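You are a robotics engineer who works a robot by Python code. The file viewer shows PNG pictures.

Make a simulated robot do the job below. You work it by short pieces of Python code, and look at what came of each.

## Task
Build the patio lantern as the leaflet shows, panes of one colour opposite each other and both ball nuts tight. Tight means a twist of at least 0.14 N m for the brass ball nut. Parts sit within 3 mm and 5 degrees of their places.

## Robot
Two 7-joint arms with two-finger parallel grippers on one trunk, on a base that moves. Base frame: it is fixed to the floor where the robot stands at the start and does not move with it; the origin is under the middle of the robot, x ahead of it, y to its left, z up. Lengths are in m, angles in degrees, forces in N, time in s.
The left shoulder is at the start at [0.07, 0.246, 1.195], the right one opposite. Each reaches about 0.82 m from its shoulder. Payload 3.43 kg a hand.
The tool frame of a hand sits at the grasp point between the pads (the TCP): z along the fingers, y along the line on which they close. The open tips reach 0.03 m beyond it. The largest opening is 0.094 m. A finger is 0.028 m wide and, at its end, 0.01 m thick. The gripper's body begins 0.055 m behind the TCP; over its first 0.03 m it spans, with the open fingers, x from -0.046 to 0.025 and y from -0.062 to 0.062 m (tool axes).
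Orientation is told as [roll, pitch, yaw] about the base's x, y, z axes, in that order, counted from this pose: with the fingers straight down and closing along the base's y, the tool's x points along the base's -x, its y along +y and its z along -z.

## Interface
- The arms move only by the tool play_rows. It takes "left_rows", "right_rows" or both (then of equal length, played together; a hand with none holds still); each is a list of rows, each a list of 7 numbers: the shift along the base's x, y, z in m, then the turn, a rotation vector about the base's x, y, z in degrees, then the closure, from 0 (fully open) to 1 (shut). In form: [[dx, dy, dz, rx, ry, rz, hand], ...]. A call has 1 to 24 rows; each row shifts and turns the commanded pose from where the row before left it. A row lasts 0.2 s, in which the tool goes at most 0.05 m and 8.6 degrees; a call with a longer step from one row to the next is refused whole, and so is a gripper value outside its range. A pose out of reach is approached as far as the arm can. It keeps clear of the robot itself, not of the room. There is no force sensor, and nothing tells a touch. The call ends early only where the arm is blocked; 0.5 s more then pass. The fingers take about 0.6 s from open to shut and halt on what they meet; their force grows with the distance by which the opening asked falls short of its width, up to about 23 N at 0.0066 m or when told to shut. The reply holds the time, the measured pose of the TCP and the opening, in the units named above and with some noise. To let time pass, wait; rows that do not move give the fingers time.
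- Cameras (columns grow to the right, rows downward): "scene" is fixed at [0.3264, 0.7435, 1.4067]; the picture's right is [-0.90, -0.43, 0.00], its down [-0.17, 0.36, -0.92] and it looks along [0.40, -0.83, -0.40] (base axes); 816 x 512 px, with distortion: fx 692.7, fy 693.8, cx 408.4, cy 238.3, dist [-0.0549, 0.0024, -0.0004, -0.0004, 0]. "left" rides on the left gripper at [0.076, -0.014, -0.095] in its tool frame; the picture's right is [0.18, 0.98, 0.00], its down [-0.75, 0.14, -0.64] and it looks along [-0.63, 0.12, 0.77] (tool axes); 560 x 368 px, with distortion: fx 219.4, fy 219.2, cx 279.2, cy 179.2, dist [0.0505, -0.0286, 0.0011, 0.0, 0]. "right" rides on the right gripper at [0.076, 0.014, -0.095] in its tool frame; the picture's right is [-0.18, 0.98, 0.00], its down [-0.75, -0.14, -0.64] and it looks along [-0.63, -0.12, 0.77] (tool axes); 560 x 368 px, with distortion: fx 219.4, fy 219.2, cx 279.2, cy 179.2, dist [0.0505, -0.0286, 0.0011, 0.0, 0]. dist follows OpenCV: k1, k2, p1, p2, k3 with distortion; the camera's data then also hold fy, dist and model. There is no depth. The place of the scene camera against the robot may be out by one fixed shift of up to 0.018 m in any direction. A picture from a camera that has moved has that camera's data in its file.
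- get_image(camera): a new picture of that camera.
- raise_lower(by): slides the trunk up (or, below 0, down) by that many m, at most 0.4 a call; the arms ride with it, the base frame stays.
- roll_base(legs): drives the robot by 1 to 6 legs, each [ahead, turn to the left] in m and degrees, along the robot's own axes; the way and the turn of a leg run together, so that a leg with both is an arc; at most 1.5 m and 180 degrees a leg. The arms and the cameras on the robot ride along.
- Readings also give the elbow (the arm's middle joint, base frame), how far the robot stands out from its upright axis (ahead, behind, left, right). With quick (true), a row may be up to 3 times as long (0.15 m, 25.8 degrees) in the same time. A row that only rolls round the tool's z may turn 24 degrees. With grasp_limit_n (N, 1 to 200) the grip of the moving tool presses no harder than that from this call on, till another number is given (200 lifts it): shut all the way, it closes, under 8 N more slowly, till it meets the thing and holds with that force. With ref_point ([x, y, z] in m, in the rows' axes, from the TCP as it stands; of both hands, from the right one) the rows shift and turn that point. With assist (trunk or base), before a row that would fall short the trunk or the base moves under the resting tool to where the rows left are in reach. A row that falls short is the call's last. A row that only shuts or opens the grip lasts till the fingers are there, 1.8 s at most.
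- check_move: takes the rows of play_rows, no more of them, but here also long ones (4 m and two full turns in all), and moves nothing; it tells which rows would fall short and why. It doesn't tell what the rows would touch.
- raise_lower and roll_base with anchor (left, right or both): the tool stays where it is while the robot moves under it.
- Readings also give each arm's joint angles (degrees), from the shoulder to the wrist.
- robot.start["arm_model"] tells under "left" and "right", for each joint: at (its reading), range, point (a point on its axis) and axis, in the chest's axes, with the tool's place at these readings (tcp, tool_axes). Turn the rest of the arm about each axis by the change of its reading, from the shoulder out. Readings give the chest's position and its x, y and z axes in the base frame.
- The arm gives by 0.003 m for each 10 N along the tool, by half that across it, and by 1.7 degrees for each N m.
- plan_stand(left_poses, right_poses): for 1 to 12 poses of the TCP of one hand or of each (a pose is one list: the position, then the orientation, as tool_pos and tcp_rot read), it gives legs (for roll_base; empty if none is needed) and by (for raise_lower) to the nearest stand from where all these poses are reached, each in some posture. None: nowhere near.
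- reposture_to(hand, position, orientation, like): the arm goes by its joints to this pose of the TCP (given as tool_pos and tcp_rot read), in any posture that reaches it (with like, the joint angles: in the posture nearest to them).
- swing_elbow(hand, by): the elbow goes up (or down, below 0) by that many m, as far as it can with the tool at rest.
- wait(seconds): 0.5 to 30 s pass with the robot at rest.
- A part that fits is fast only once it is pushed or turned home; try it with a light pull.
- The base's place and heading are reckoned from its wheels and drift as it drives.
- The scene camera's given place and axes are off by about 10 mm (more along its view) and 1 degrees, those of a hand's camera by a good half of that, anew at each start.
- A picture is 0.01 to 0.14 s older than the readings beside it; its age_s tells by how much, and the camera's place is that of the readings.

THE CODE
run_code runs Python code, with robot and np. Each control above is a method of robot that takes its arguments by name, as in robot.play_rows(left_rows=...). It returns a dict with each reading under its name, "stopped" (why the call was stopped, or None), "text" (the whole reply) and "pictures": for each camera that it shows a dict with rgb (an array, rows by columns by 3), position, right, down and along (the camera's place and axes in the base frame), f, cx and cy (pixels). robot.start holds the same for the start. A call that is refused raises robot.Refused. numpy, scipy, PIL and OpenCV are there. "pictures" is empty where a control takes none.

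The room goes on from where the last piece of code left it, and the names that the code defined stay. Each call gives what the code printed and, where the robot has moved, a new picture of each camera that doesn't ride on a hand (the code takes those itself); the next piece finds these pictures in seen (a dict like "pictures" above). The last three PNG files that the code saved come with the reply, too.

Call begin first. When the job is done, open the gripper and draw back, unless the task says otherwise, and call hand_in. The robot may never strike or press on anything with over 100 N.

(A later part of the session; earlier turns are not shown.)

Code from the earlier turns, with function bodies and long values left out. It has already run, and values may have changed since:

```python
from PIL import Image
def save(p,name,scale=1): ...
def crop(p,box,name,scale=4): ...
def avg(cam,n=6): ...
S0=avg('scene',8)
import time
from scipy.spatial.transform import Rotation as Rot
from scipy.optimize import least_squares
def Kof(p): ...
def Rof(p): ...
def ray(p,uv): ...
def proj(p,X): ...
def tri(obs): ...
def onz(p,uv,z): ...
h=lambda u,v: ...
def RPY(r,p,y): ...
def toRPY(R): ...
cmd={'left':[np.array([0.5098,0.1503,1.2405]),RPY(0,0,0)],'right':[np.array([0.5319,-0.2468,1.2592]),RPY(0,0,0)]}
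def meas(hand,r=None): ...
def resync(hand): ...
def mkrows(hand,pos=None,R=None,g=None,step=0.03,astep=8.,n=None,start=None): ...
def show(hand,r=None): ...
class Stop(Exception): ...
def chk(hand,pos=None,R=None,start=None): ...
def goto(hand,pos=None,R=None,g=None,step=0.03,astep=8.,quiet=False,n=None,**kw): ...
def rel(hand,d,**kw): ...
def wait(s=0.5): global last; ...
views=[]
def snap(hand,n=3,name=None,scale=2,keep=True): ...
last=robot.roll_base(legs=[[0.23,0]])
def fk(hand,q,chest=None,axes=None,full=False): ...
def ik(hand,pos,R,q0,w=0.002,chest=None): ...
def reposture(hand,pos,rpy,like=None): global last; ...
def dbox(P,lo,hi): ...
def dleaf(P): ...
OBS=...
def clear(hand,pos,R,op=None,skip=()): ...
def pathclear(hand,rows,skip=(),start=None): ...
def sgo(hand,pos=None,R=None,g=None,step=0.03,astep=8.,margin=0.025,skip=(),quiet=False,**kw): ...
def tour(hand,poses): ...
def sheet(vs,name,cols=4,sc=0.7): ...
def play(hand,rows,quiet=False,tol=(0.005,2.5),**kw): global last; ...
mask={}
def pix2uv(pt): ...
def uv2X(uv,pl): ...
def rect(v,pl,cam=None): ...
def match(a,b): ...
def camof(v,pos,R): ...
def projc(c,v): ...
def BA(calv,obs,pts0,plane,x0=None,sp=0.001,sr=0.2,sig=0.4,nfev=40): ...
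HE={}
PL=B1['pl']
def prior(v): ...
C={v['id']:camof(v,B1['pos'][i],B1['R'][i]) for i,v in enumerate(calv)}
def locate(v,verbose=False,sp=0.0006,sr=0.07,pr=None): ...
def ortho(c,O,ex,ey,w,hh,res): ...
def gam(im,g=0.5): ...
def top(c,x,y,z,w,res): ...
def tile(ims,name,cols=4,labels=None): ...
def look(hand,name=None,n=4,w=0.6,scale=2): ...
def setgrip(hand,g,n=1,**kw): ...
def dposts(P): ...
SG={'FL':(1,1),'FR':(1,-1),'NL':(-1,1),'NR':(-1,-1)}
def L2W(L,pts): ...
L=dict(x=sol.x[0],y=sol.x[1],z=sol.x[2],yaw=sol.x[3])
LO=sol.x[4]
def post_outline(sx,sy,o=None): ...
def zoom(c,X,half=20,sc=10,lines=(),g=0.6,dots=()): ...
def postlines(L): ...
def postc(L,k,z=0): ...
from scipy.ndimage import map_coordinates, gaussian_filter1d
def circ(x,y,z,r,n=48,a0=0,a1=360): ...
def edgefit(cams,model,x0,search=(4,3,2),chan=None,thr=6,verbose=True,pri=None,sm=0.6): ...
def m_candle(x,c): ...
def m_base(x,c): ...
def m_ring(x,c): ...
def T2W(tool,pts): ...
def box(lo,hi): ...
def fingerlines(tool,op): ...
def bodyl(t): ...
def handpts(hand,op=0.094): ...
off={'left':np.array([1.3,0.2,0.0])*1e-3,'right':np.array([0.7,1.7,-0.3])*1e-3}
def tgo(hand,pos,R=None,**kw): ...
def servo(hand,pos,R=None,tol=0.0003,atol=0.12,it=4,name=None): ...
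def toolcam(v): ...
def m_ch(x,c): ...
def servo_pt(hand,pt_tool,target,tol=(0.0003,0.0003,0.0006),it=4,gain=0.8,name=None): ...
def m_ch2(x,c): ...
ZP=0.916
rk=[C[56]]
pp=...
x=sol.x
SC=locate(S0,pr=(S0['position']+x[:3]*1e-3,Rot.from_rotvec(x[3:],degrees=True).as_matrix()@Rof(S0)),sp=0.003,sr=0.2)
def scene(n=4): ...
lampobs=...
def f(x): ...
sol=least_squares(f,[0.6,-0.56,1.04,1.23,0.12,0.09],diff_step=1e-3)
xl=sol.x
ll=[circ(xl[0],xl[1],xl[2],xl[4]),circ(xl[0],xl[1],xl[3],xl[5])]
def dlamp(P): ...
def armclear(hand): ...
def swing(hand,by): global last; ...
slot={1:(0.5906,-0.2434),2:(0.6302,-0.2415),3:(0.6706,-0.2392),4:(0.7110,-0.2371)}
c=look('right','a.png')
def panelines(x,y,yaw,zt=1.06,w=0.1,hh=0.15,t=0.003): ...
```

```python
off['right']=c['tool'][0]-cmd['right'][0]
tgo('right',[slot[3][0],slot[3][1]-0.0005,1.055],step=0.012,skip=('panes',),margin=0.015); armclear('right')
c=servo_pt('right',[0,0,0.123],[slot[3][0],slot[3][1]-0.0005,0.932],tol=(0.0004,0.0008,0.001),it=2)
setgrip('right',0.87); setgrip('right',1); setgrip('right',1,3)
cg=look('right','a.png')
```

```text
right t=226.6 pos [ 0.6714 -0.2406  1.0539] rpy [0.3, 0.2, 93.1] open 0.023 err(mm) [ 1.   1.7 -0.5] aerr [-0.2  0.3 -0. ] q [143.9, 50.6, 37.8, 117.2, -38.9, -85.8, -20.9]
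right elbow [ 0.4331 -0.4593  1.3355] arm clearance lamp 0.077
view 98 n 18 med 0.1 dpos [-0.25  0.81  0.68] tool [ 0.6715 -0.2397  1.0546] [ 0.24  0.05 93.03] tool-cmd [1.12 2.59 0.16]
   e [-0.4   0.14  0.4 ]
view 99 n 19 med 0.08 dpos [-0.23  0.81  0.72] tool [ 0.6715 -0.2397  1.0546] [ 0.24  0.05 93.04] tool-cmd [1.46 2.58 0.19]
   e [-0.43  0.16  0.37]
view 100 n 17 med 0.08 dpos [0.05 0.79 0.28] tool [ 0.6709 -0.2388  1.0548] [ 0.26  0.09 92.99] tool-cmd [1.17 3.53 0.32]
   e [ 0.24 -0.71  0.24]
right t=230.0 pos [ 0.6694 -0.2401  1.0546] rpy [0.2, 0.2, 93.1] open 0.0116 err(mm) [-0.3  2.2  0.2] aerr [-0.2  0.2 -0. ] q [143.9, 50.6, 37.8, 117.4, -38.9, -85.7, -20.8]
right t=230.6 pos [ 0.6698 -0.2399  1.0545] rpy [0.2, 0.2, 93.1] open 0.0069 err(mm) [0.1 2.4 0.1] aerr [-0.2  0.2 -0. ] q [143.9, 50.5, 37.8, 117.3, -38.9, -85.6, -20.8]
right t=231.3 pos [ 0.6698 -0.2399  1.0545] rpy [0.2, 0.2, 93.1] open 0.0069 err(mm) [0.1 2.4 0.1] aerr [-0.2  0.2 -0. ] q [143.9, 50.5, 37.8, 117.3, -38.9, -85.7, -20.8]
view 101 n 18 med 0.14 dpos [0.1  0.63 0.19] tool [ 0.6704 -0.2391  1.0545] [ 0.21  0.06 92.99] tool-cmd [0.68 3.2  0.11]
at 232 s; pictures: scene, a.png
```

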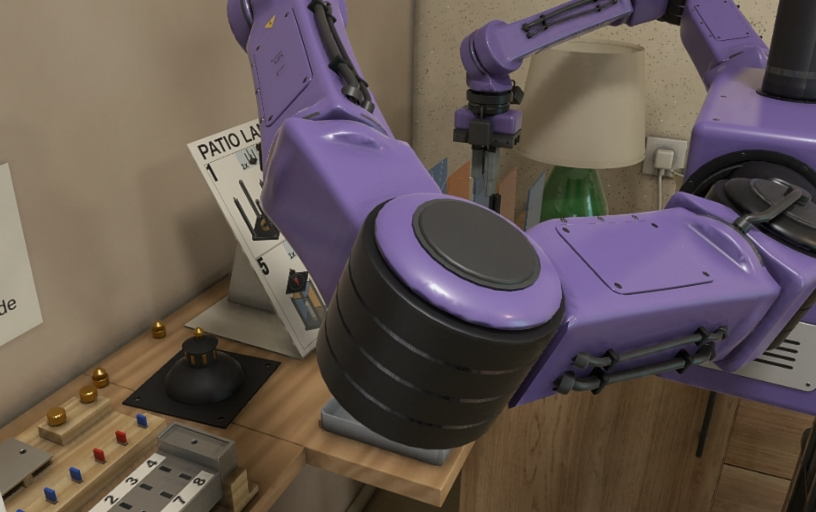

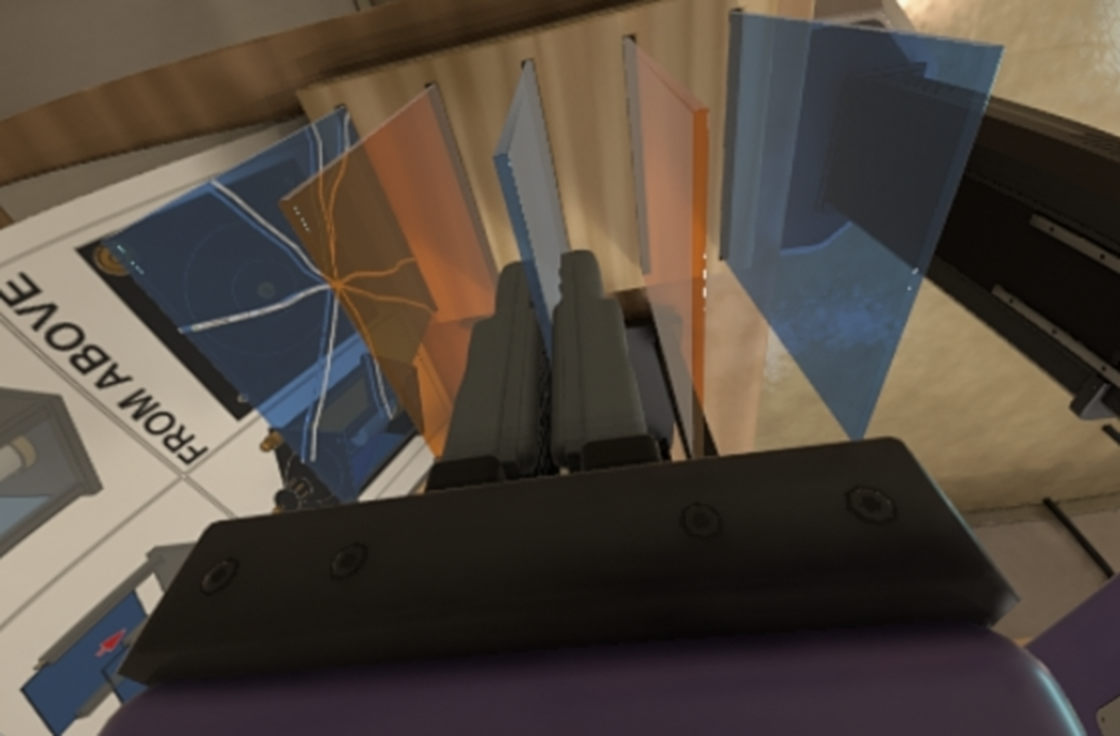

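```python
tc=toolcam(views[cg['id']])
ln=[box([-0.05,-0.0015,-0.0055],[0.05,0.0015,0.1445])]+[(box([-0.014,s_*0.00345,0],[0.014,s_*0.01345,0.03]),(0,255,0)) for s_ in [1,-1]]
a=zoom(tc,[0.0,0,0.025],(50,115),5,ln,g=0.6); b=zoom(tc,[0.0,0,0.025],(50,115),5,[],g=0.6); b0=zoom(toolcam(views[100]),[0.0,0,0.025],(50,115),5,[],g=0.6)
tile([a,b,b0],'a.png',3)
```

```text
at 232 s; pictures: a.png
```

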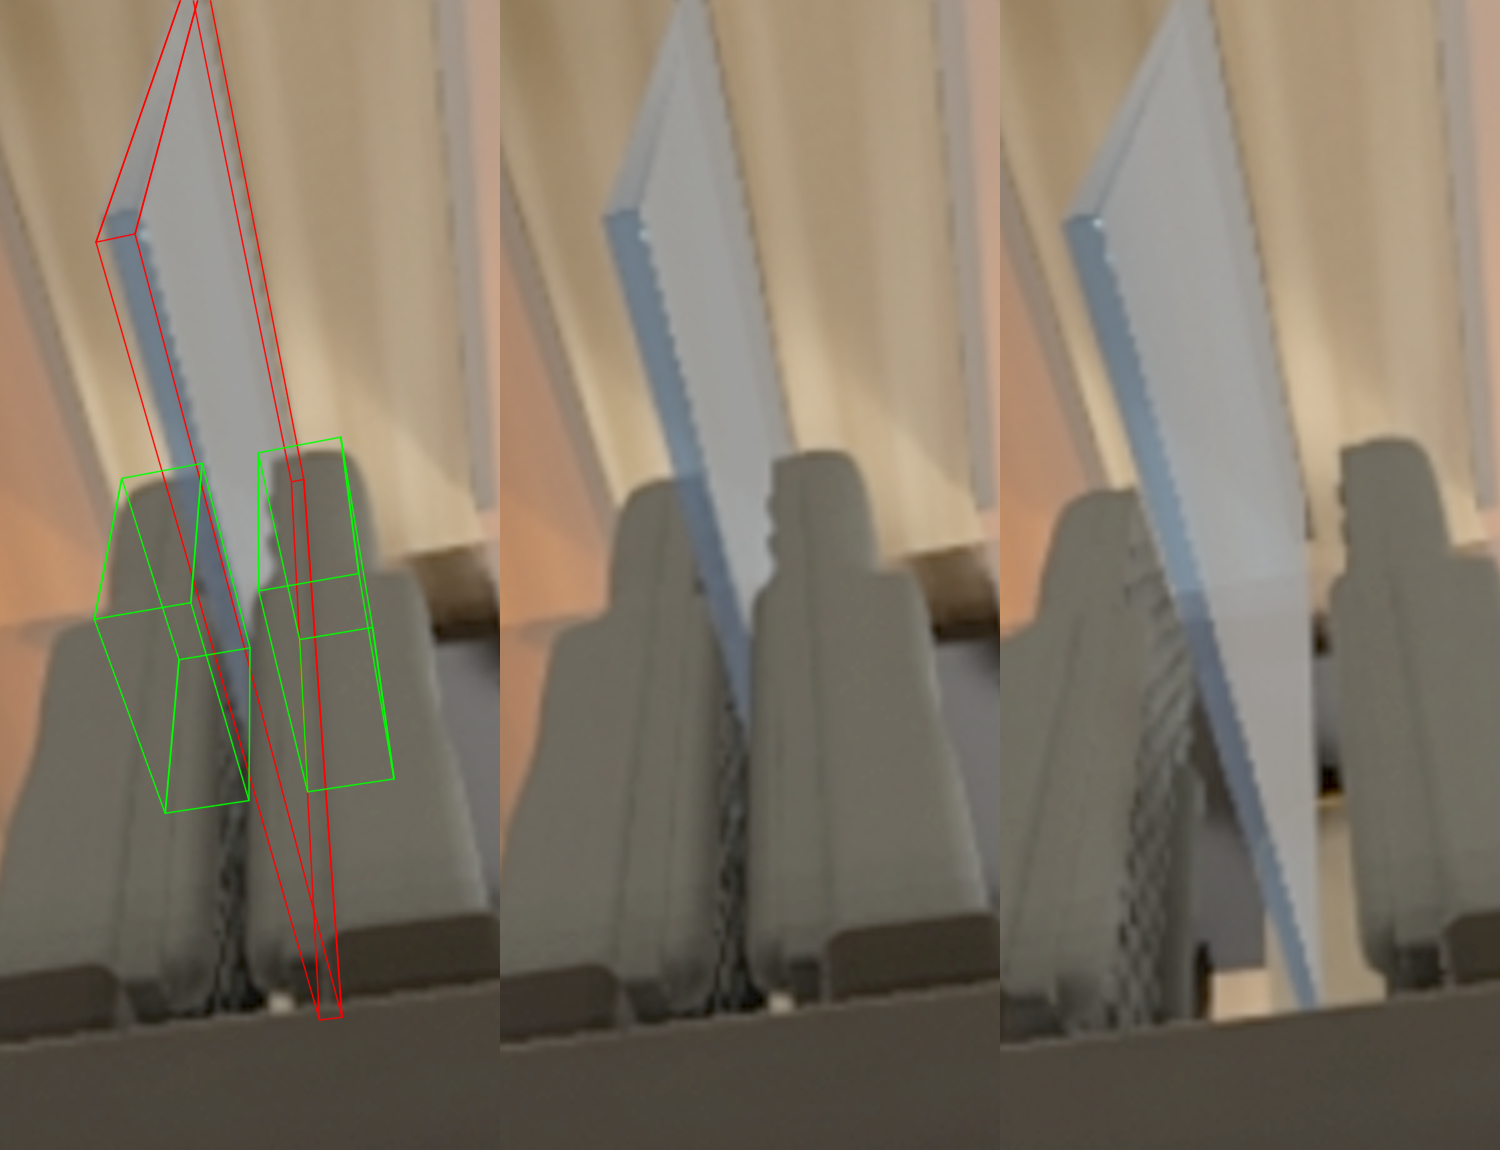

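```python
setgrip('right',0.8)
rel('right',[0.0004,-0.0008,-0.023],step=0.008); armclear('right')
c=look('right')
setgrip('right',1); setgrip('right',1,3)
cg=look('right')
rel('right',[0,0,0.006],step=0.002); c2=look('right','a.png')
ims=[zoom(toolcam(views[k['id']]),[0.02,0,0.02],(50,115),4,[],g=0.6) for k in [c,cg,c2]]
tile(ims,'b.png',3)
```

```text
right t=232.5 pos [ 0.6701 -0.241   1.0547] rpy [0.3, 0.2, 93.1] open 0.019 err(mm) [0.4 1.3 0.3] aerr [-0.2  0.3 -0. ] q [143.8, 50.5, 37.8, 117.3, -38.9, -85.6, -20.8]
right t=233.7 pos [ 0.6694 -0.2397  1.0317] rpy [0.3, 0.2, 93.1] open 0.019 err(mm) [-0.7  3.4  0.3] aerr [-0.2  0.3 -0. ] q [140.5, 51.2, 37.8, 118.0, -43.2, -83.0, -20.5]
right elbow [ 0.4402 -0.4614  1.3258] arm clearance lamp 0.066
view 102 n 12 med 0.16 dpos [0.14 0.05 0.35] tool [ 0.6703 -0.2402  1.0313] [ 0.28  0.09 93.03] tool-cmd [ 0.14  2.86 -0.12]
right t=234.9 pos [ 0.6698 -0.2414  1.0314] rpy [0.2, 0.2, 93.1] open 0.0069 err(mm) [-0.3  1.7 -0. ] aerr [-0.2  0.2 -0. ] q [140.4, 51.2, 37.8, 117.9, -43.3, -82.9, -20.6]
right t=235.6 pos [ 0.6697 -0.2414  1.0314] rpy [0.1, 0.2, 93.1] open 0.0069 err(mm) [-0.4  1.7 -0. ] aerr [-0.2  0.1 -0. ] q [140.4, 51.2, 37.8, 118.0, -43.3, -82.9, -20.5]
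view 103 n 13 med 0.18 dpos [0.02 0.47 0.37] tool [ 0.6704 -0.2403  1.0313] [ 0.15  0.07 93.  ] tool-cmd [ 0.26  2.82 -0.1 ]
right t=237.2 pos [ 0.6704 -0.2399  1.0368] rpy [0.3, 0.1, 93.1] open 0.0069 err(mm) [ 0.3  3.2 -0.6] aerr [-0.1  0.3 -0. ] q [141.2, 51.1, 37.9, 117.7, -42.1, -83.7, -20.6]
view 104 n 15 med 0.11 dpos [-0.06  0.62 -0.06] tool [ 0.671  -0.24    1.0371] [ 0.24  0.04 92.98] tool-cmd [ 0.83  3.11 -0.36]
at 238 s; pictures: scene, a.png, b.png
```

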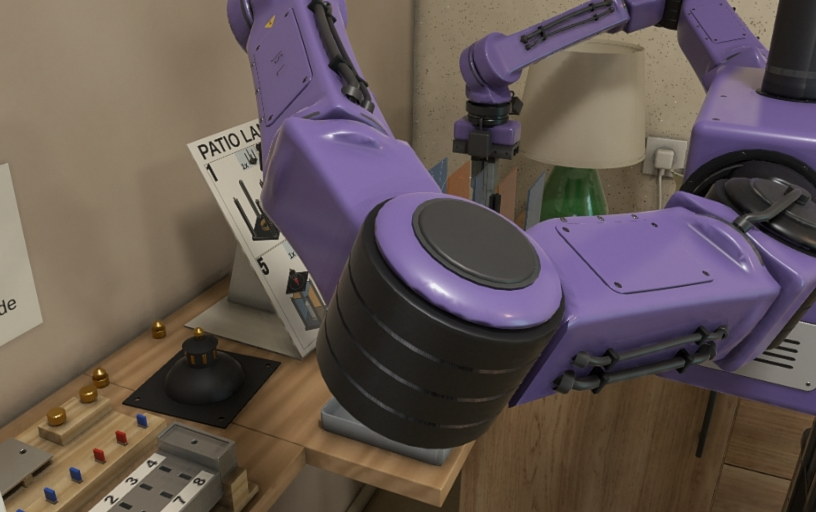

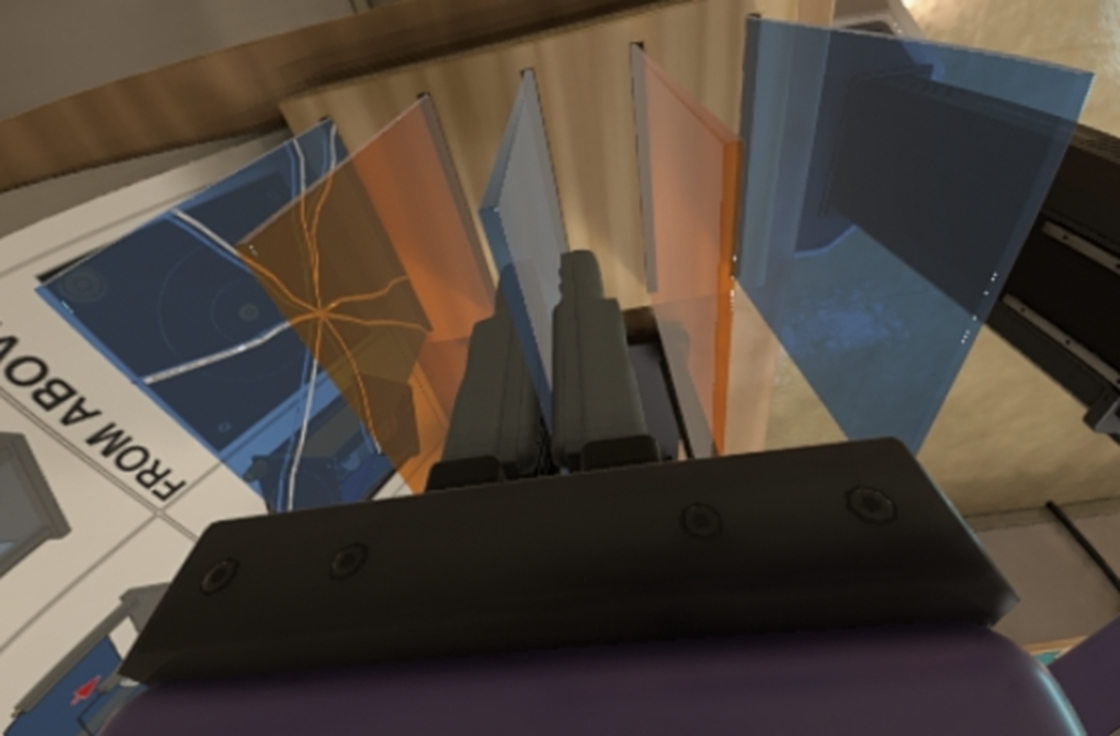

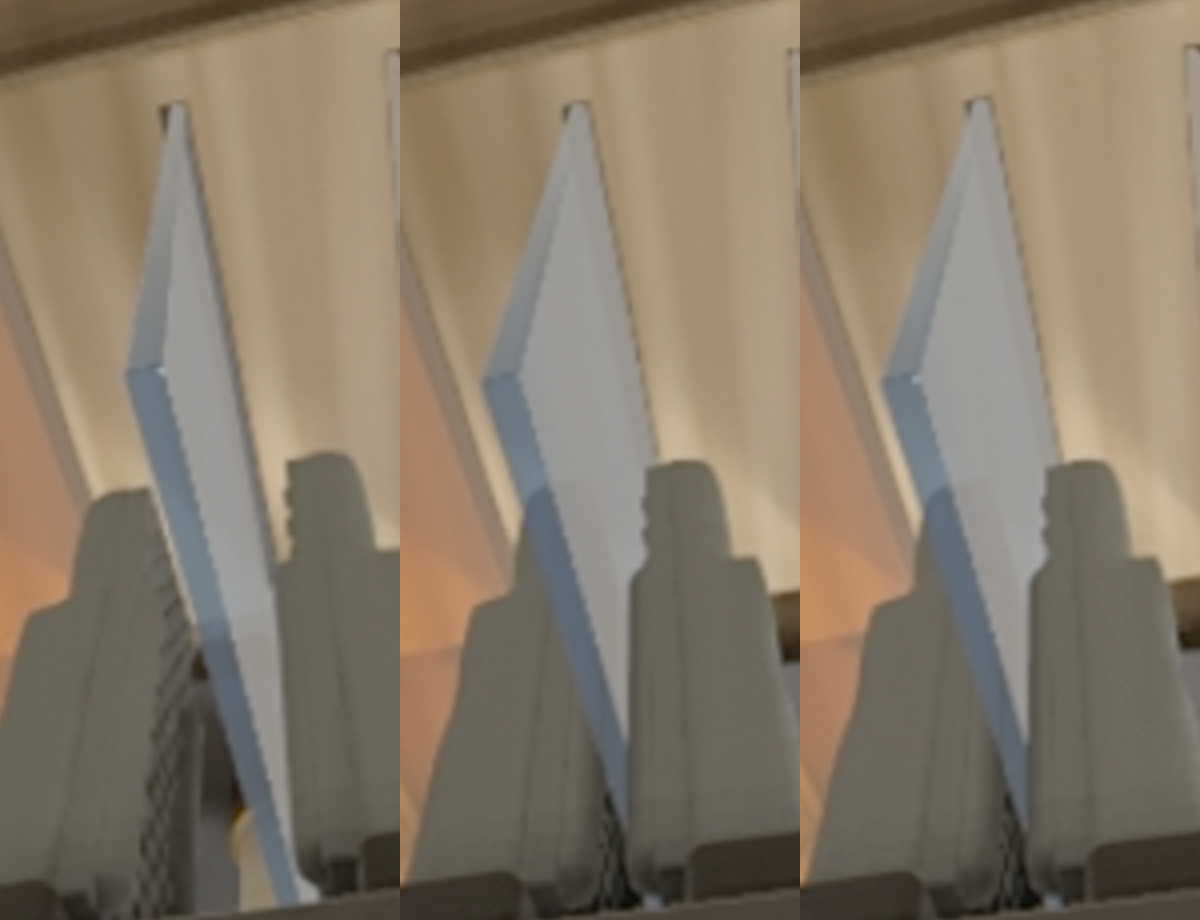

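```python
rel('right',[0,0,0.03],step=0.005,quiet=True)
c=look('right')
rel('right',[0,0,0.155],step=0.025); armclear('right')
c=look('right')
GC=LO-0.0057
face={'F':(L2W(L,[GC,0,0])[0],90+L['yaw']),'N':(L2W(L,[-GC,0,0])[0],90+L['yaw']),'L':(L2W(L,[0,GC,0])[0],L['yaw']),'R':(L2W(L,[0,-GC,0])[0],L['yaw'])}
print(face)
off['right']=np.array([0.6,2.4,-0.2])*1e-3
tgo('right',[face['F'][0][0],face['F'][0][1],1.215],[0,0,face['F'][1]],step=0.02); armclear('right')
sgo('left',[0.735,0.11,1.12],[0,-40,-90]); armclear('left')
cr=look('right','a.png'); cl=look('left','b.png')
```

```text
view 105 n 28 med 0.16 dpos [-0.06  0.62  0.49] tool [ 0.6704 -0.2408  1.0679] [ 0.3   0.04 93.04] tool-cmd [0.24 2.28 0.49]
right t=241.9 pos [ 0.6704 -0.2419  1.2219] rpy [0.3, 0.2, 93.1] open 0.0069 err(mm) [ 0.3  1.2 -0.5] aerr [-0.2  0.3 -0. ] q [157.3, 45.5, 44.2, 103.4, -11.1, -112.1, -16.5]
right elbow [ 0.4006 -0.4372  1.3832] arm clearance lamp 0.149
view 106 n 111 med 0.11 dpos [ 0.48 -0.27  0.26] tool [ 0.6713 -0.2412  1.2228] [ 0.28  0.   92.97] tool-cmd [1.13 1.89 0.39]
{'F': (array([ 0.7229, -0.0765,  1.0671]), np.float64(87.96972807751872)), 'N': (array([ 0.615 , -0.0727,  1.0671]), np.float64(87.96972807751872)), 'L': (array([ 0.6708, -0.0206,  1.0671]), np.float64(-2.030271922481274)), 'R': (array([ 0.667 , -0.1285,  1.0671]), np.float64(-2.030271922481274))}
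right t=244.9 pos [ 0.7224 -0.0762  1.2147] rpy [0.0, 0.2, 88.3] open 0.0069 err(mm) [ 0.1  2.7 -0.5] aerr [-0.2  0.   0.3] q [144.6, 16.3, 51.9, 83.6, -4.9, -102.7, -10.0]
right elbow [ 0.4771 -0.3052  1.4117] arm clearance lamp 0.209
left t=246.5 pos [0.7368 0.1095 1.1187] rpy [0.1, -40.1, -90.3] open 0.0942 err(mm) [ 1.8 -0.5 -1.3] aerr [-0.1 -0.1 -0.2] q [95.9, 52.8, 94.5, 100.7, -34.2, -81.3, -21.8]
left elbow [0.4948 0.4597 1.2122] arm clearance cab 0.13
view 107 n 121 med 0.08 dpos [ 0.11 -0.41  0.66] tool [ 0.7224 -0.0763  1.2153] [ 0.07  0.14 88.22] tool-cmd [0.18 2.64 0.06]
view 108 n 122 med 0.12 dpos [-0.6   0.18  0.32] tool [0.7361 0.1091 1.1187] [  0.1  -40.17 -90.16] tool-cmd [ 1.11 -0.85 -1.27]
at 248 s; pictures: scene, a.png, b.png
```

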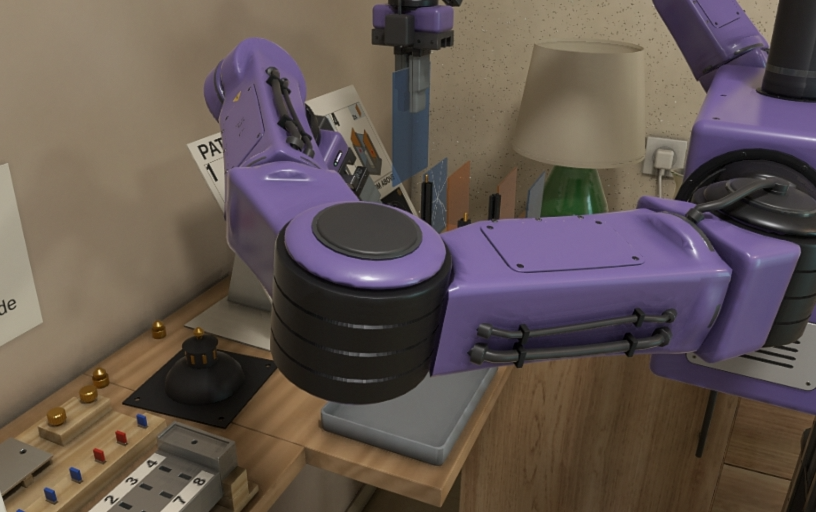

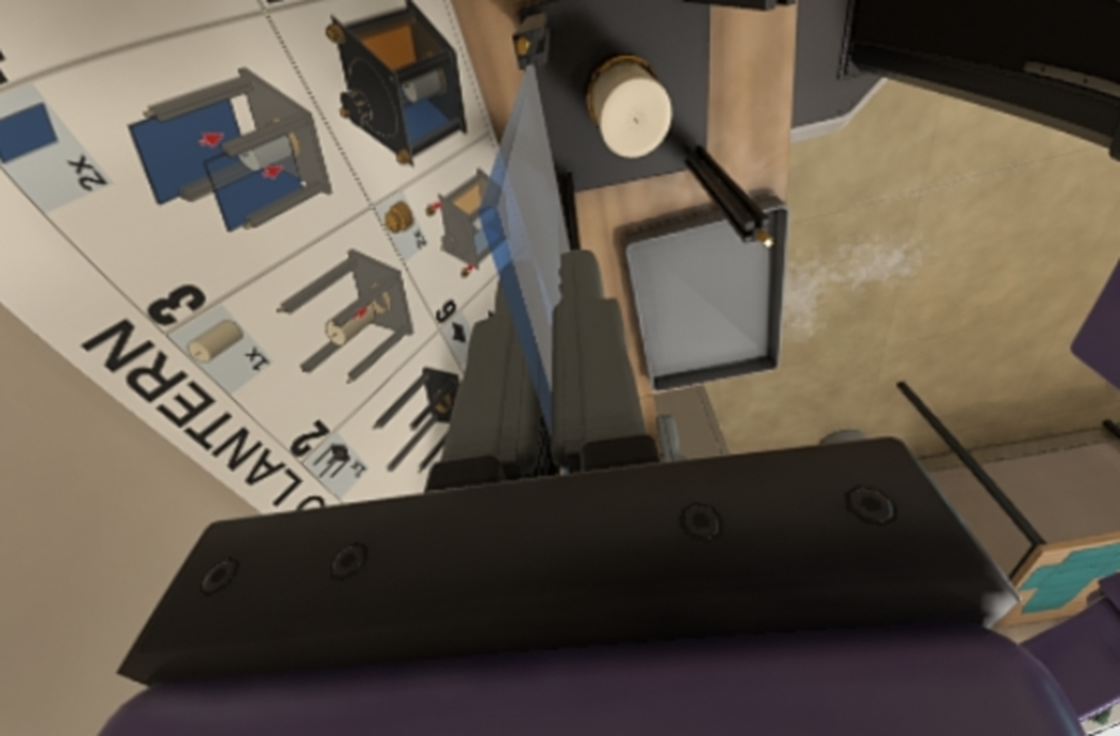

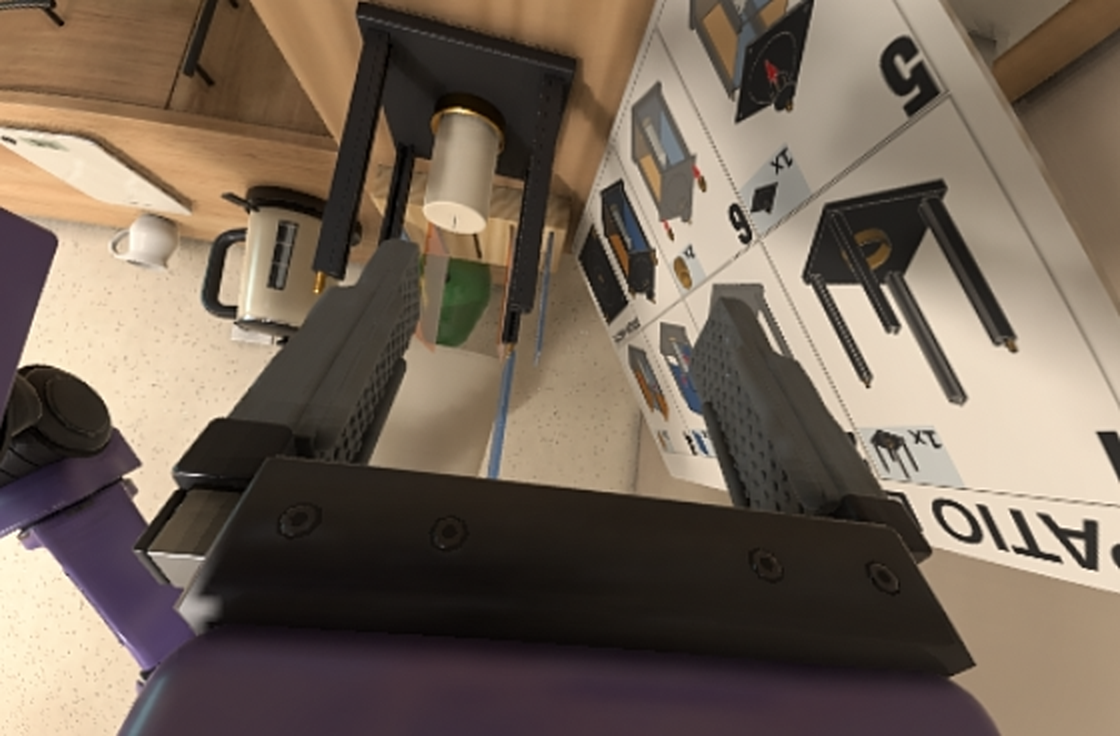

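```python
held=None
def dheld(P):
    Q=(P-cmd['right'][0])@cmd['right'][1]; return dbox(Q,[-0.052,-0.003,-0.03],[0.052,0.003,0.124])
OBS['held']=dheld
sgo('left',[0.68,0.08,1.15],[0,-45,-65])
sgo('left',[0.645,0.005,1.16],[0,-50,-35]); armclear('left')
cl2=look('left','a.png'); cr2=look('right'); sc=scene()
def panebox(x,w=0.1005,hh=0.15,t=0.003):
    R=Rot.from_rotvec(x[3:6],degrees=True).as_matrix()
    return lambda pts: np.atleast_2d(np.array(pts,float))@R.T+np.array(x[:3])
PW,PH,PT=0.1005,0.15,0.003
def pane_wire(x,tool): return T2W(tool,panebox(x)(box([-PW/2,-PT/2,-PH],[PW/2,PT/2,0])))
xp=np.array([0.0003,0.0004,0.1215,0,0,0])
ln=[pane_wire(xp,cr2['tool'])]+postlines(L)
ctr=T2W(cr2['tool'],[0,0,0.08])[0]
tile([zoom(cl2,ctr,(80,80),5,ln,g=0.8),zoom(cl2,ctr,(80,80),5,[],g=0.8)],'b.png',2)
```

```text
left t=249.1 pos [0.6816 0.0787 1.1502] rpy [0.2, -45.2, -65.3] open 0.0942 err(mm) [ 1.6 -1.3  0.2] aerr [-0.1 -0.2 -0.2] q [105.5, 61.6, 91.0, 124.9, -58.4, -61.6, 15.7]
left t=250.6 pos [0.647  0.0048 1.1595] rpy [0.1, -50.1, -35.3] open 0.0942 err(mm) [ 2.  -0.2 -0.5] aerr [-0.  -0.1 -0.2] q [117.8, 43.3, 83.6, 136.3, -93.9, -71.3, 90.4]
left elbow [0.503  0.4237 1.3012] arm clearance cab 0.166
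view 109 n 147 med 0.11 dpos [-0.2  -0.32  0.47] tool [0.6464 0.0046 1.1592] [  0.19 -50.19 -35.37] tool-cmd [ 1.44 -0.41 -0.81]
view 110 n 124 med 0.08 dpos [ 0.3  -0.28  0.4 ] tool [ 0.7225 -0.0763  1.2152] [ 0.08  0.14 88.23] tool-cmd [0.29 2.6  0.04]
at 252 s; pictures: scene, a.png, b.png
```

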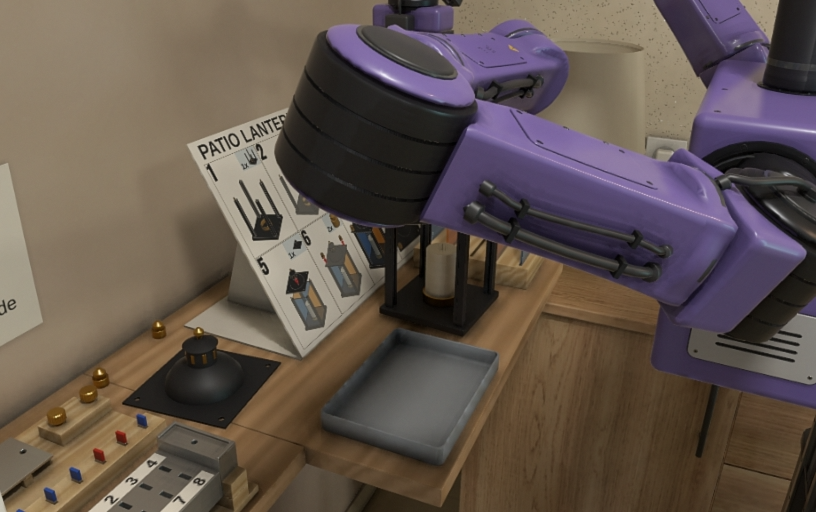

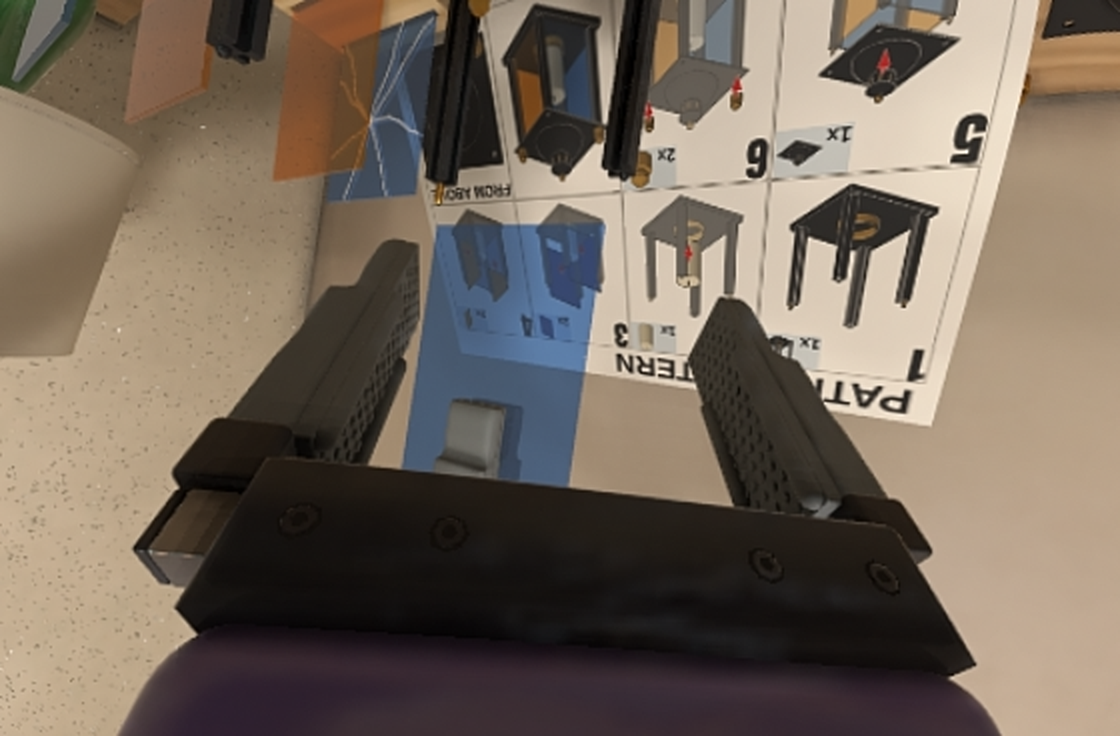

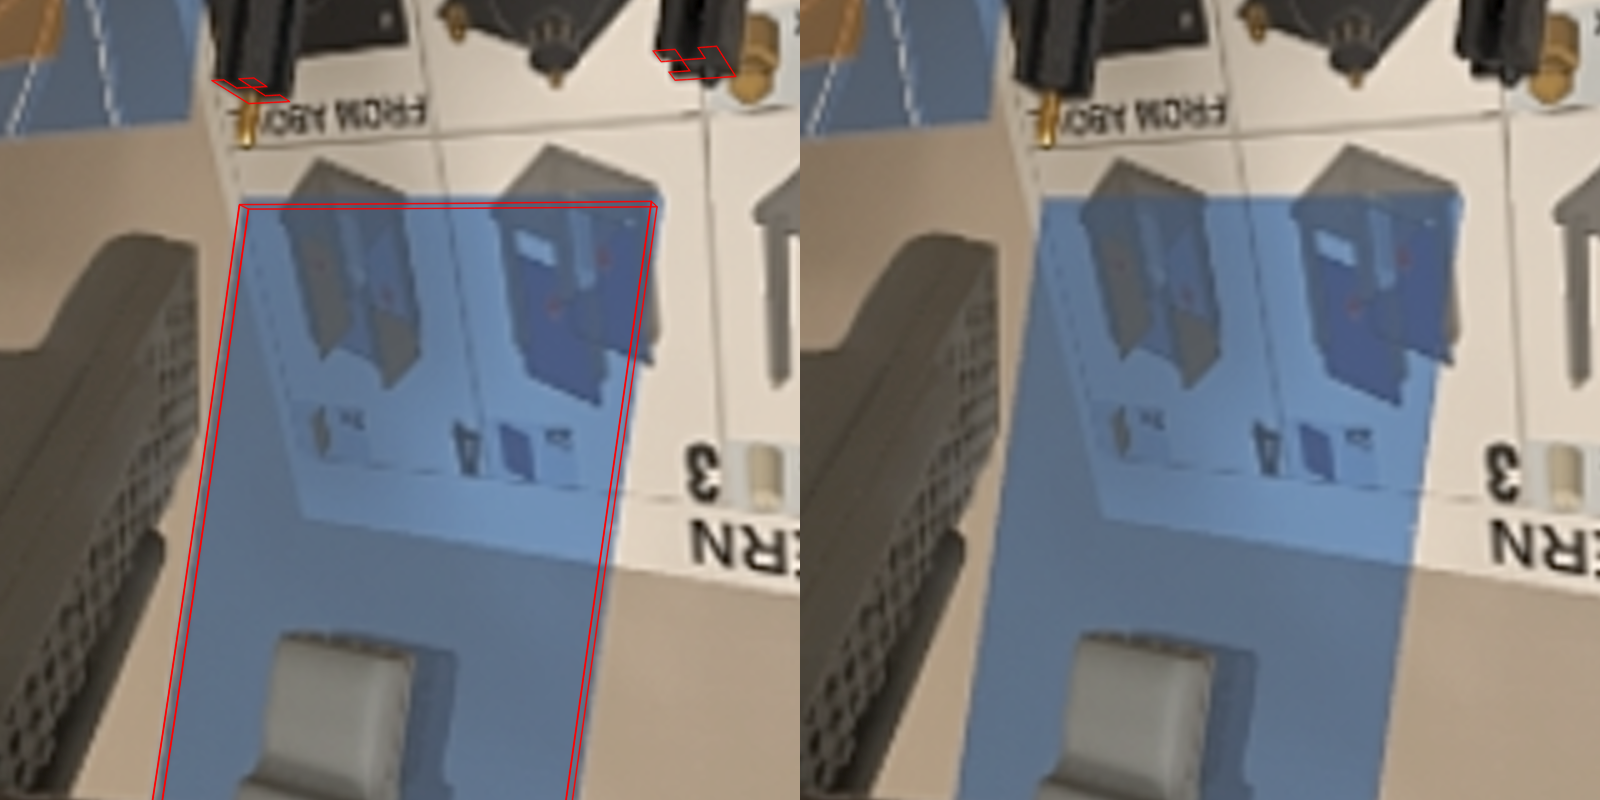

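```python
def sil(O,R,lo,hi,campos,n=14,trim=0.06,allvis=False):
    lo=np.array(lo,float); hi=np.array(hi,float); cl=R.T@(campos-O); out=[]
    for ax in range(3):
        a,b=[k for k in range(3) if k!=ax]
        for sa in [0,1]:
            for sb in [0,1]:
                fa=cl[a]>hi[a] if sa else cl[a]<lo[a]; fb=cl[b]>hi[b] if sb else cl[b]<lo[b]
                if fa!=fb or (allvis and fa): out.append((ax,sa,sb))
    return out
def edgepts(O,R,lo,hi,e,n,trim=0.06):
    ax,sa,sb=e; a,b=[k for k in range(3) if k!=ax]
    P3=np.zeros((n,3)); P3[:,ax]=lo[ax]+(hi[ax]-lo[ax])*np.linspace(trim,1-trim,n); P3[:,a]=hi[a] if sa else lo[a]; P3[:,b]=hi[b] if sb else lo[b]
    return O+P3@R.T
def occluded(P3,campos,boxes):
    occ=np.zeros(len(P3),bool)
    for O,R,lo,hi in boxes:
        c0=R.T@(campos-O); D=(P3-campos)@R
        with np.errstate(all='ignore'): t1=(np.array(lo)-c0)/D; t2=(np.array(hi)-c0)/D
        tn=np.minimum(t1,t2).max(1); tf=np.maximum(t1,t2).min(1); occ|=(tn<tf)&(tn<1)&(tf>0)
    return occ
def gripboxes(tool,op,m=0.0015):
    O,R=tool; B=[(O,R,[-0.027,-0.06,-0.115],[0.027,0.06,-0.055])]
    for s_ in [1,-1]:
        a=sorted([s_*(op/2-m*0.6),s_*(op/2+0.01+m)]); B.append((O,R,[-0.014-m,a[0],-0.001],[0.014+m,a[1],0.03+m*0.5]))
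        a=sorted([s_*(op/2-0.002-m*0.6),s_*(op/2+0.016+m)]); B.append((O,R,[-0.0165-m,a[0],-0.06],[0.0165+m,a[1],m]))
    return B
def Lframe(L): return np.array([L['x'],L['y'],L['z']]),Rot.from_euler('z',L['yaw'],degrees=True).as_matrix()
def postbox(k,m=0):
    sx,sy=SG[k]; a=sorted([sx*LO,sx*(LO-0.0122)]); b=sorted([sy*LO,sy*(LO-0.0122)]); return np.array([a[0]-m,b[0]-m,ZP-L['z']]),np.array([a[1]+m,b[1]+m,m])
def measure_edges(c,P3,sr,thr=4,sm=0.55,chan=None):
    img=c['rgb'].astype(float); ch=[img[...,k] for k in range(3)] if chan is None else [img@np.array(chan,float)]
    q=proj(c,P3); t=np.gradient(q,axis=0); t/=np.linalg.norm(t,axis=1,keepdims=True)+1e-12; n=np.stack([t[:,1],-t[:,0]],1)
    s=np.arange(-sr-2,sr+2.01,0.25); S=q[:,None]+s[None,:,None]*n[:,None]
    G=[gaussian_filter1d(np.mean([map_coordinates(I,[S[...,1]+w*t[:,1:2],S[...,0]+w*t[:,:1]],order=1,mode='nearest') for w in [-1,0,1]],0),sm*4,axis=1,order=1)*4 for I in ch]
    g=np.sqrt(np.mean(np.square(G),0)); g[:,np.abs(s)>sr]=-1; j=g.argmax(1); i=np.arange(len(q)); a,b,cc=g[i,j-1],g[i,j],g[i,np.minimum(j+1,len(s)-1)]
    ok=(b>thr)&(a>0)&(cc>0)&(q[:,0]>2)&(q[:,1]>2)&(q[:,0]<img.shape[1]-3)&(q[:,1]<img.shape[0]-3)&(((P3-c['position'])@c['along'])>0.02)
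    cc_=(P3-c['position'])@Rof(c); ok&=np.hypot(cc_[:,0],cc_[:,1])<1.6*cc_[:,2]
    mk=mask.get(c['cam'])
    if mk is not None: ok&=mk[np.clip(q[:,1],0,367).astype(int),np.clip(q[:,0],0,559).astype(int)]>0
    o=s[j]+0.25*0.5*(a-cc)/np.minimum(a-2*b+cc,-1e-9)
    return q+o[:,None]*n,n,ok
def shiftcam(c,d):
    c2=camof(c,c['position']+d[:3]*1e-3,Rot.from_rotvec(d[3:],degrees=True).as_matrix()@Rof(c))
    if 'hand' in c:
        t,Rh=HE[c['hand']]; Rt=Rof(c2)@Rh.T; c2['tool']=(c2['position']-Rt@t,Rt); c2['hand']=c['hand']
    return c2
def panepose(x,tool): return tool[0]+tool[1]@(x[:3]*1e-3), tool[1]@Rot.from_rotvec(x[3:6],degrees=True).as_matrix()
def panedims(x): return np.array([-x[6]/2,-PT*500,-x[7]])*1e-3,np.array([x[6]/2,PT*500,0])*1e-3
def fitpane(cams,x0,pri,holder=0,search=(3,2,1.5,1.2),cp=(0.3,0.06),verbose=True,extra=()):
    """x: bottom centre in tool (mm), rot (deg), w,h (mm); then 2 edge biases; then 6 per camera"""
    x=np.r_[x0,0,0,np.zeros(6*len(cams))]; xi=x.copy(); sd=np.r_[pri,0.3,0.3,np.tile([cp[0]]*3+[cp[1]]*3,len(cams))]
    LOc,LR=Lframe(L)
    for sr in search:
        cs=[shiftcam(c,x[10+6*i:16+6*i]) for i,c in enumerate(cams)]; O,R=panepose(x,cs[holder]['tool']); lo,hi=panedims(x); data=[]
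        for i,c in enumerate(cs):
            B=gripboxes(cs[holder]['tool'],0.0069)+list(extra)
            if i!=holder and 'tool' in c: B+=gripboxes(c['tool'],views[c['id']]['open'])
            pb={k:(LOc,LR,*postbox(k,0.0008)) for k in SG}
            for e in sil(O,R,lo,hi,c['position']):
                if e[0]==1: continue
                P3=edgepts(O,R,lo,hi,e,40,0.03); ed,n,ok=measure_edges(c,P3,sr); ok&=~occluded(P3,c['position'],B+list(pb.values()))
                sgn=np.sign(((proj(c,P3)-proj(c,O+R@((lo+hi)/2)))*n).sum(1)); data.append((i,'pane',e,40,0.03,ed,n,ok,sgn))
            for k in SG:
                l_,h_=postbox(k); l_[2]=-0.06
                for e in sil(LOc,LR,l_,h_,c['position']):
                    if e[0]!=2 and e[2]==0: continue
                    m_=16 if e[0]==2 else 5
                    P3=edgepts(LOc,LR,l_,h_,e,m_,0.1); ed,n,ok=measure_edges(c,P3,min(sr,2),thr=8); ok&=~occluded(P3,c['position'],B+[pb[j] for j in SG if j!=k])
                    sgn=np.sign(((proj(c,P3)-proj(c,LOc+LR@((l_+h_)/2)))*n).sum(1)) if e[0]==2 else np.zeros(m_)
                    data.append((i,k,e,m_,0.1,ed,n,ok,sgn))
        data=[d for d in data if d[7].any()]
        def f(x,per=False):
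            cs=[shiftcam(c,x[10+6*i:16+6*i]) for i,c in enumerate(cams)]; O,R=panepose(x,cs[holder]['tool']); lo,hi=panedims(x); r=[]
            for i,k,e,m_,tr,ed,n,ok,sgn in data:
                if k=='pane': P3=edgepts(O,R,lo,hi,e,m_,tr)
                else: l_,h_=postbox(k); l_[2]=-0.06; P3=edgepts(LOc,LR,l_,h_,e,m_,tr)
                r.append((((proj(cs[i],P3)-ed)*n).sum(1)+sgn*x[8+(k!='pane')])[ok])
            if per: return r
            r=np.concatenate(r)/0.3; r=np.sign(r)*np.sqrt(np.log1p(r*r))*0.5
            return np.r_[r,(x-xi)/sd]
        sol=least_squares(f,x,max_nfev=8); x=sol.x
    cs=[shiftcam(c,x[10+6*i:16+6*i]) for i,c in enumerate(cams)]
    if verbose:
        print('pane',np.round(x[:10],2),'sd',np.round(np.sqrt(np.diag(np.linalg.inv(sol.jac.T@sol.jac)))[:8],2)); print('cams',np.round(x[10:].reshape(-1,6),2).tolist())
        print([(d[0],d[2],len(r),round(float(np.median(r)),2)) for d,r in zip(data,f(x,True)) if d[1]=='pane'])
    return x[:8],cs
def panewire(x,tool):
    O,R=panepose(x,tool); return O+np.array(box(*panedims(x)))@R.T
def report(x,tool,fc):
    O,R=panepose(x,tool); F,yaw=face[fc]; Rf=RPY(0,0,yaw); out=[]
    for s_ in [1,-1]: out.append(Rf.T@(O+R@[s_*x[6]/2000,0,0]-F)*1e3)
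    rv=Rot.from_matrix(Rf.T@R).as_rotvec(degrees=True); m=(out[0]+out[1])/2
    print(f'along {m[0]:.2f} mm, across at camera end {out[0][1]:.2f}, other end {out[1][1]:.2f}, depth {out[0][2]:.2f} {out[1][2]:.2f}, rot {np.round(rv,2)}')
    return m,rv,Rf
t0=time.time()
xp,cs=fitpane([cr2,cl2,cl],[0,0.4,123,0,0,0,101,151],[3,1,3,0.5,1,0.5,2,3]); print(time.time()-t0)
report(xp,cs[0]['tool'],'F')
ln=[panewire(xp,cs[0]['tool'])]+postlines(L); O,R=panepose(xp,cs[0]['tool'])
tile([zoom(cs[0],O+R@[0.03,0,-0.02],(35,70),6,ln,g=0.7),zoom(cs[0],O+R@[0.03,0,-0.02],(35,70),6,[],g=0.7),zoom(cs[2],O,(35,70),6,ln,g=0.7)],'a.png',3)
```

```text
pane [ -0.5    0.79 123.21  -0.02  -0.06  -0.09 101.5  151.28  -0.02   0.08] sd [0.23 0.11 0.37 0.1  0.13 0.13 0.33 1.01]
cams [[0.21, -0.16, 0.07, -0.02, -0.04, 0.02], [-0.25, 0.01, 0.09, 0.01, -0.02, -0.04], [-0.05, 0.13, -0.01, 0.0, 0.02, 0.0]]
[(0, (0, 0, 0), 12, 0.01), (0, (0, 1, 1), 31, 0.04), (0, (2, 1, 0), 37, -0.05), (1, (0, 1, 1), 33, 0.06), (1, (2, 0, 0), 27, 0.02), (1, (2, 1, 1), 32, 0.04), (2, (0, 1, 1), 37, -0.17), (2, (2, 0, 0), 16, -0.12), (2, (2, 1, 1), 16, -0.07)]
11.859349250793457
along -0.14 mm, across at camera end 0.61, other end 1.26, depth -25.04 -24.86, rot [-0.06  0.1  -0.37]
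at 252 s; pictures: a.png
```

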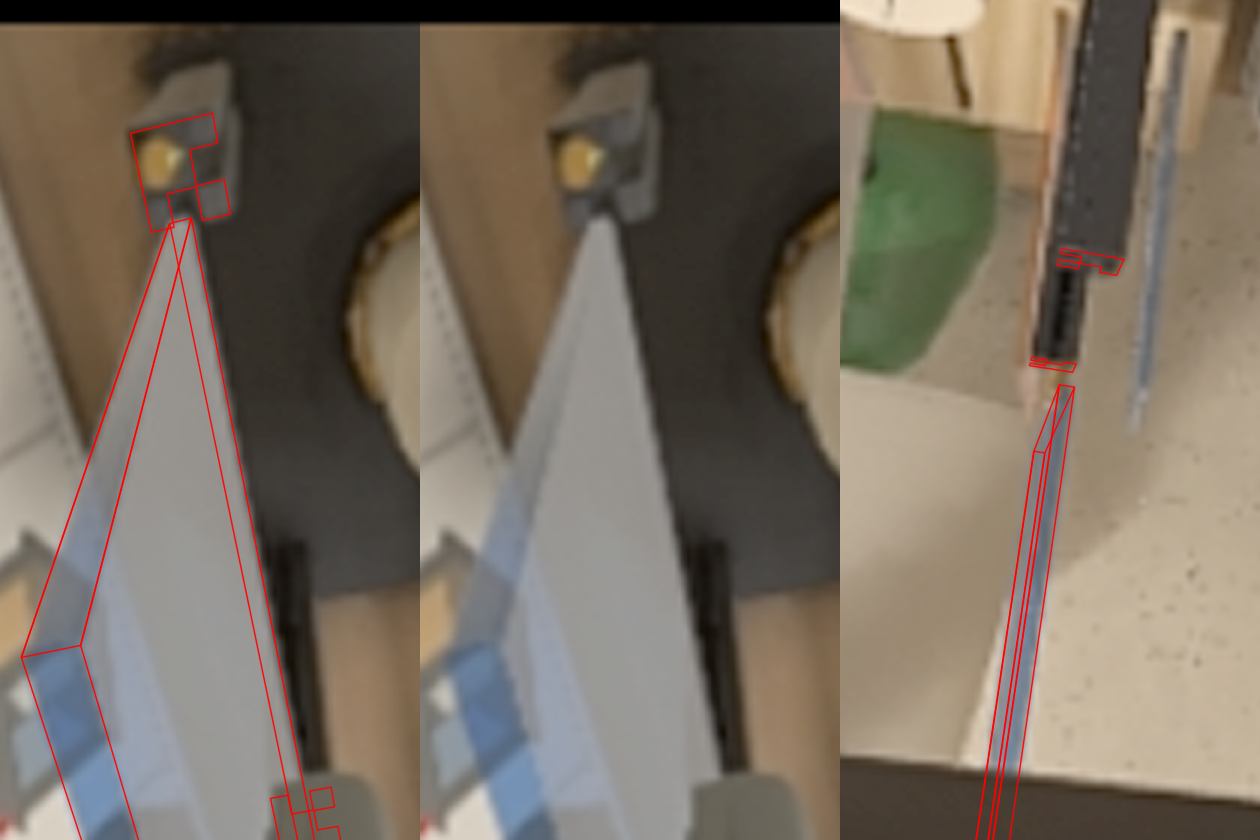

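```python
sgo('left',[0.68,0.08,1.15],[0,-45,-65],quiet=True)
sgo('left',[0.73,0.085,1.135],[0,-30,-90])
corr=np.array([0.15,-0.1,0.05,0,0,0])
def align(fc,depth,xp,it=6,tol=(0.35,0.25),first=True,corr=np.zeros(6)):
    for k in range(it+1):
        c=shiftcam(look('right'),corr); m,rv,Rf=report(xp,c['tool'],fc)
        yawerr=abs(np.radians(rv[2]))*50
        if abs(m[0])<tol[0] and abs(m[1])+yawerr<tol[1]+0.1 and abs(m[2]-depth)<0.8: return c
        if k==it: return c
        d=-(m-[0,0,depth]); d[0]*=abs(d[0])>0.2; d[1]*=abs(d[1])>0.12; d[2]*=abs(d[2])>0.5
        g=1.0 if k==0 else 0.8
        dr=np.array([0,0,-rv[2]*(1 if k==0 else 0.6) if abs(rv[2])>0.12 else 0])
        if k==0 and first: dr[:2]=np.where(np.abs(rv[:2])>0.25,-rv[:2],0)
        dR=Rot.from_rotvec(Rf@dr,degrees=True).as_matrix(); lever=cmd['right'][1]@(xp[:3]*1e-3)
        goto('right',cmd['right'][0]+Rf@d*1e-3*g+lever-dR@lever,dR@cmd['right'][1],quiet=True,n=max(2,int(np.ceil(abs(d[2])/4))))
c=align('F',-8,xp,it=2,corr=corr)
c=align('F',-2.5,xp,first=False,corr=corr)
cl=look('left')
x2,cs=fitpane([C[c['id']],cl],xp,[0.2,0.15,0.3,0.1,0.1,0.1,0.1,0.3],search=(2,1.3))
report(x2,cs[0]['tool'],'F')
def showins(x,cs,name='a.png'):
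    ln=[panewire(x,cs[0]['tool'])]+postlines(L); O,R=panepose(x,cs[0]['tool']); ims=[]
    for c,s_ in zip(cs,[1,-1]):
        X=O+R@[0.05*s_,0,0]; X[2]=L['z']; ims+=[zoom(c,X,18,11,ln,g=0.6),zoom(c,X,18,11,[],g=0.6)]
    tile(ims,name,4)
showins(x2,cs)
```

```text
left t=254.4 pos [0.7324 0.0846 1.1336] rpy [-0.3, -30.3, -90.2] open 0.0942 err(mm) [ 2.4 -0.4 -1.4] aerr [-0.3  0.3 -0.4] q [104.1, 45.7, 88.9, 99.3, -35.4, -86.6, -12.4]
view 111 n 121 med 0.08 dpos [ 0.1  -0.12  0.07] tool [ 0.7227 -0.0764  1.2151] [ 0.09  0.14 88.21] tool-cmd [ 0.49  2.45 -0.07]
along -0.15 mm, across at camera end 0.65, other end 1.24, depth -24.91 -24.77, rot [-0.11  0.08 -0.34]
view 112 n 116 med 0.08 dpos [ 0.82 -0.11  0.  ] tool [ 0.7238 -0.0761  1.1988] [ 0.15  0.15 87.71] tool-cmd [0.62 2.81 0.4 ]
along -0.48 mm, across at camera end 0.14, other end -0.14, depth -8.56 -8.39, rot [-0.16  0.1   0.16]
view 113 n 112 med 0.07 dpos [ 0.29  0.1  -0.21] tool [ 0.7246 -0.0769  1.1982] [ 0.14  0.17 87.69] tool-cmd [ 1.37  2.45 -0.14]
along 0.27 mm, across at camera end -0.62, other end -0.94, depth -8.03 -7.83, rot [-0.16  0.11  0.19]
view 114 n 112 med 0.07 dpos [ 0.29  0.09 -0.19] tool [ 0.7246 -0.0769  1.1982] [ 0.14  0.17 87.69] tool-cmd [ 1.37  2.44 -0.12]
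along 0.28 mm, across at camera end -0.61, other end -0.94, depth -8.05 -7.85, rot [-0.16  0.11  0.18]
view 115 n 111 med 0.07 dpos [ 0.39  0.18 -0.08] tool [ 0.7236 -0.0767  1.193 ] [ 0.14  0.16 87.72] tool-cmd [1.19 2.32 0.07]
along 0.11 mm, across at camera end 0.31, other end 0.04, depth -2.78 -2.60, rot [-0.16  0.1   0.16]
view 116 n 122 med 0.09 dpos [-0.82  0.59 -0.58] tool [0.7308 0.0853 1.1334] [ -0.05 -30.35 -90.09] tool-cmd [ 0.83  0.3  -1.57]
pane [ -0.52   0.78 123.23   0.01  -0.03  -0.12 101.5  151.29   0.07   0.14] sd [0.15 0.08 0.28 0.05 0.07 0.08 0.1  0.28]
cams [[0.04, -0.13, -0.11, -0.03, -0.02, -0.0], [-0.02, 0.19, 0.1, -0.0, 0.01, -0.02]]
[(0, (0, 0, 0), 11, -0.06), (0, (0, 1, 1), 31, -0.1), (0, (2, 1, 0), 40, 0.02), (1, (0, 1, 1), 40, 0.05), (1, (2, 0, 0), 18, -0.0), (1, (2, 1, 1), 17, -0.06)]
along 0.20 mm, across at camera end 0.30, other end 0.06, depth -2.62 -2.34, rot [-0.11  0.15  0.14]
at 261 s; pictures: scene, a.png
```

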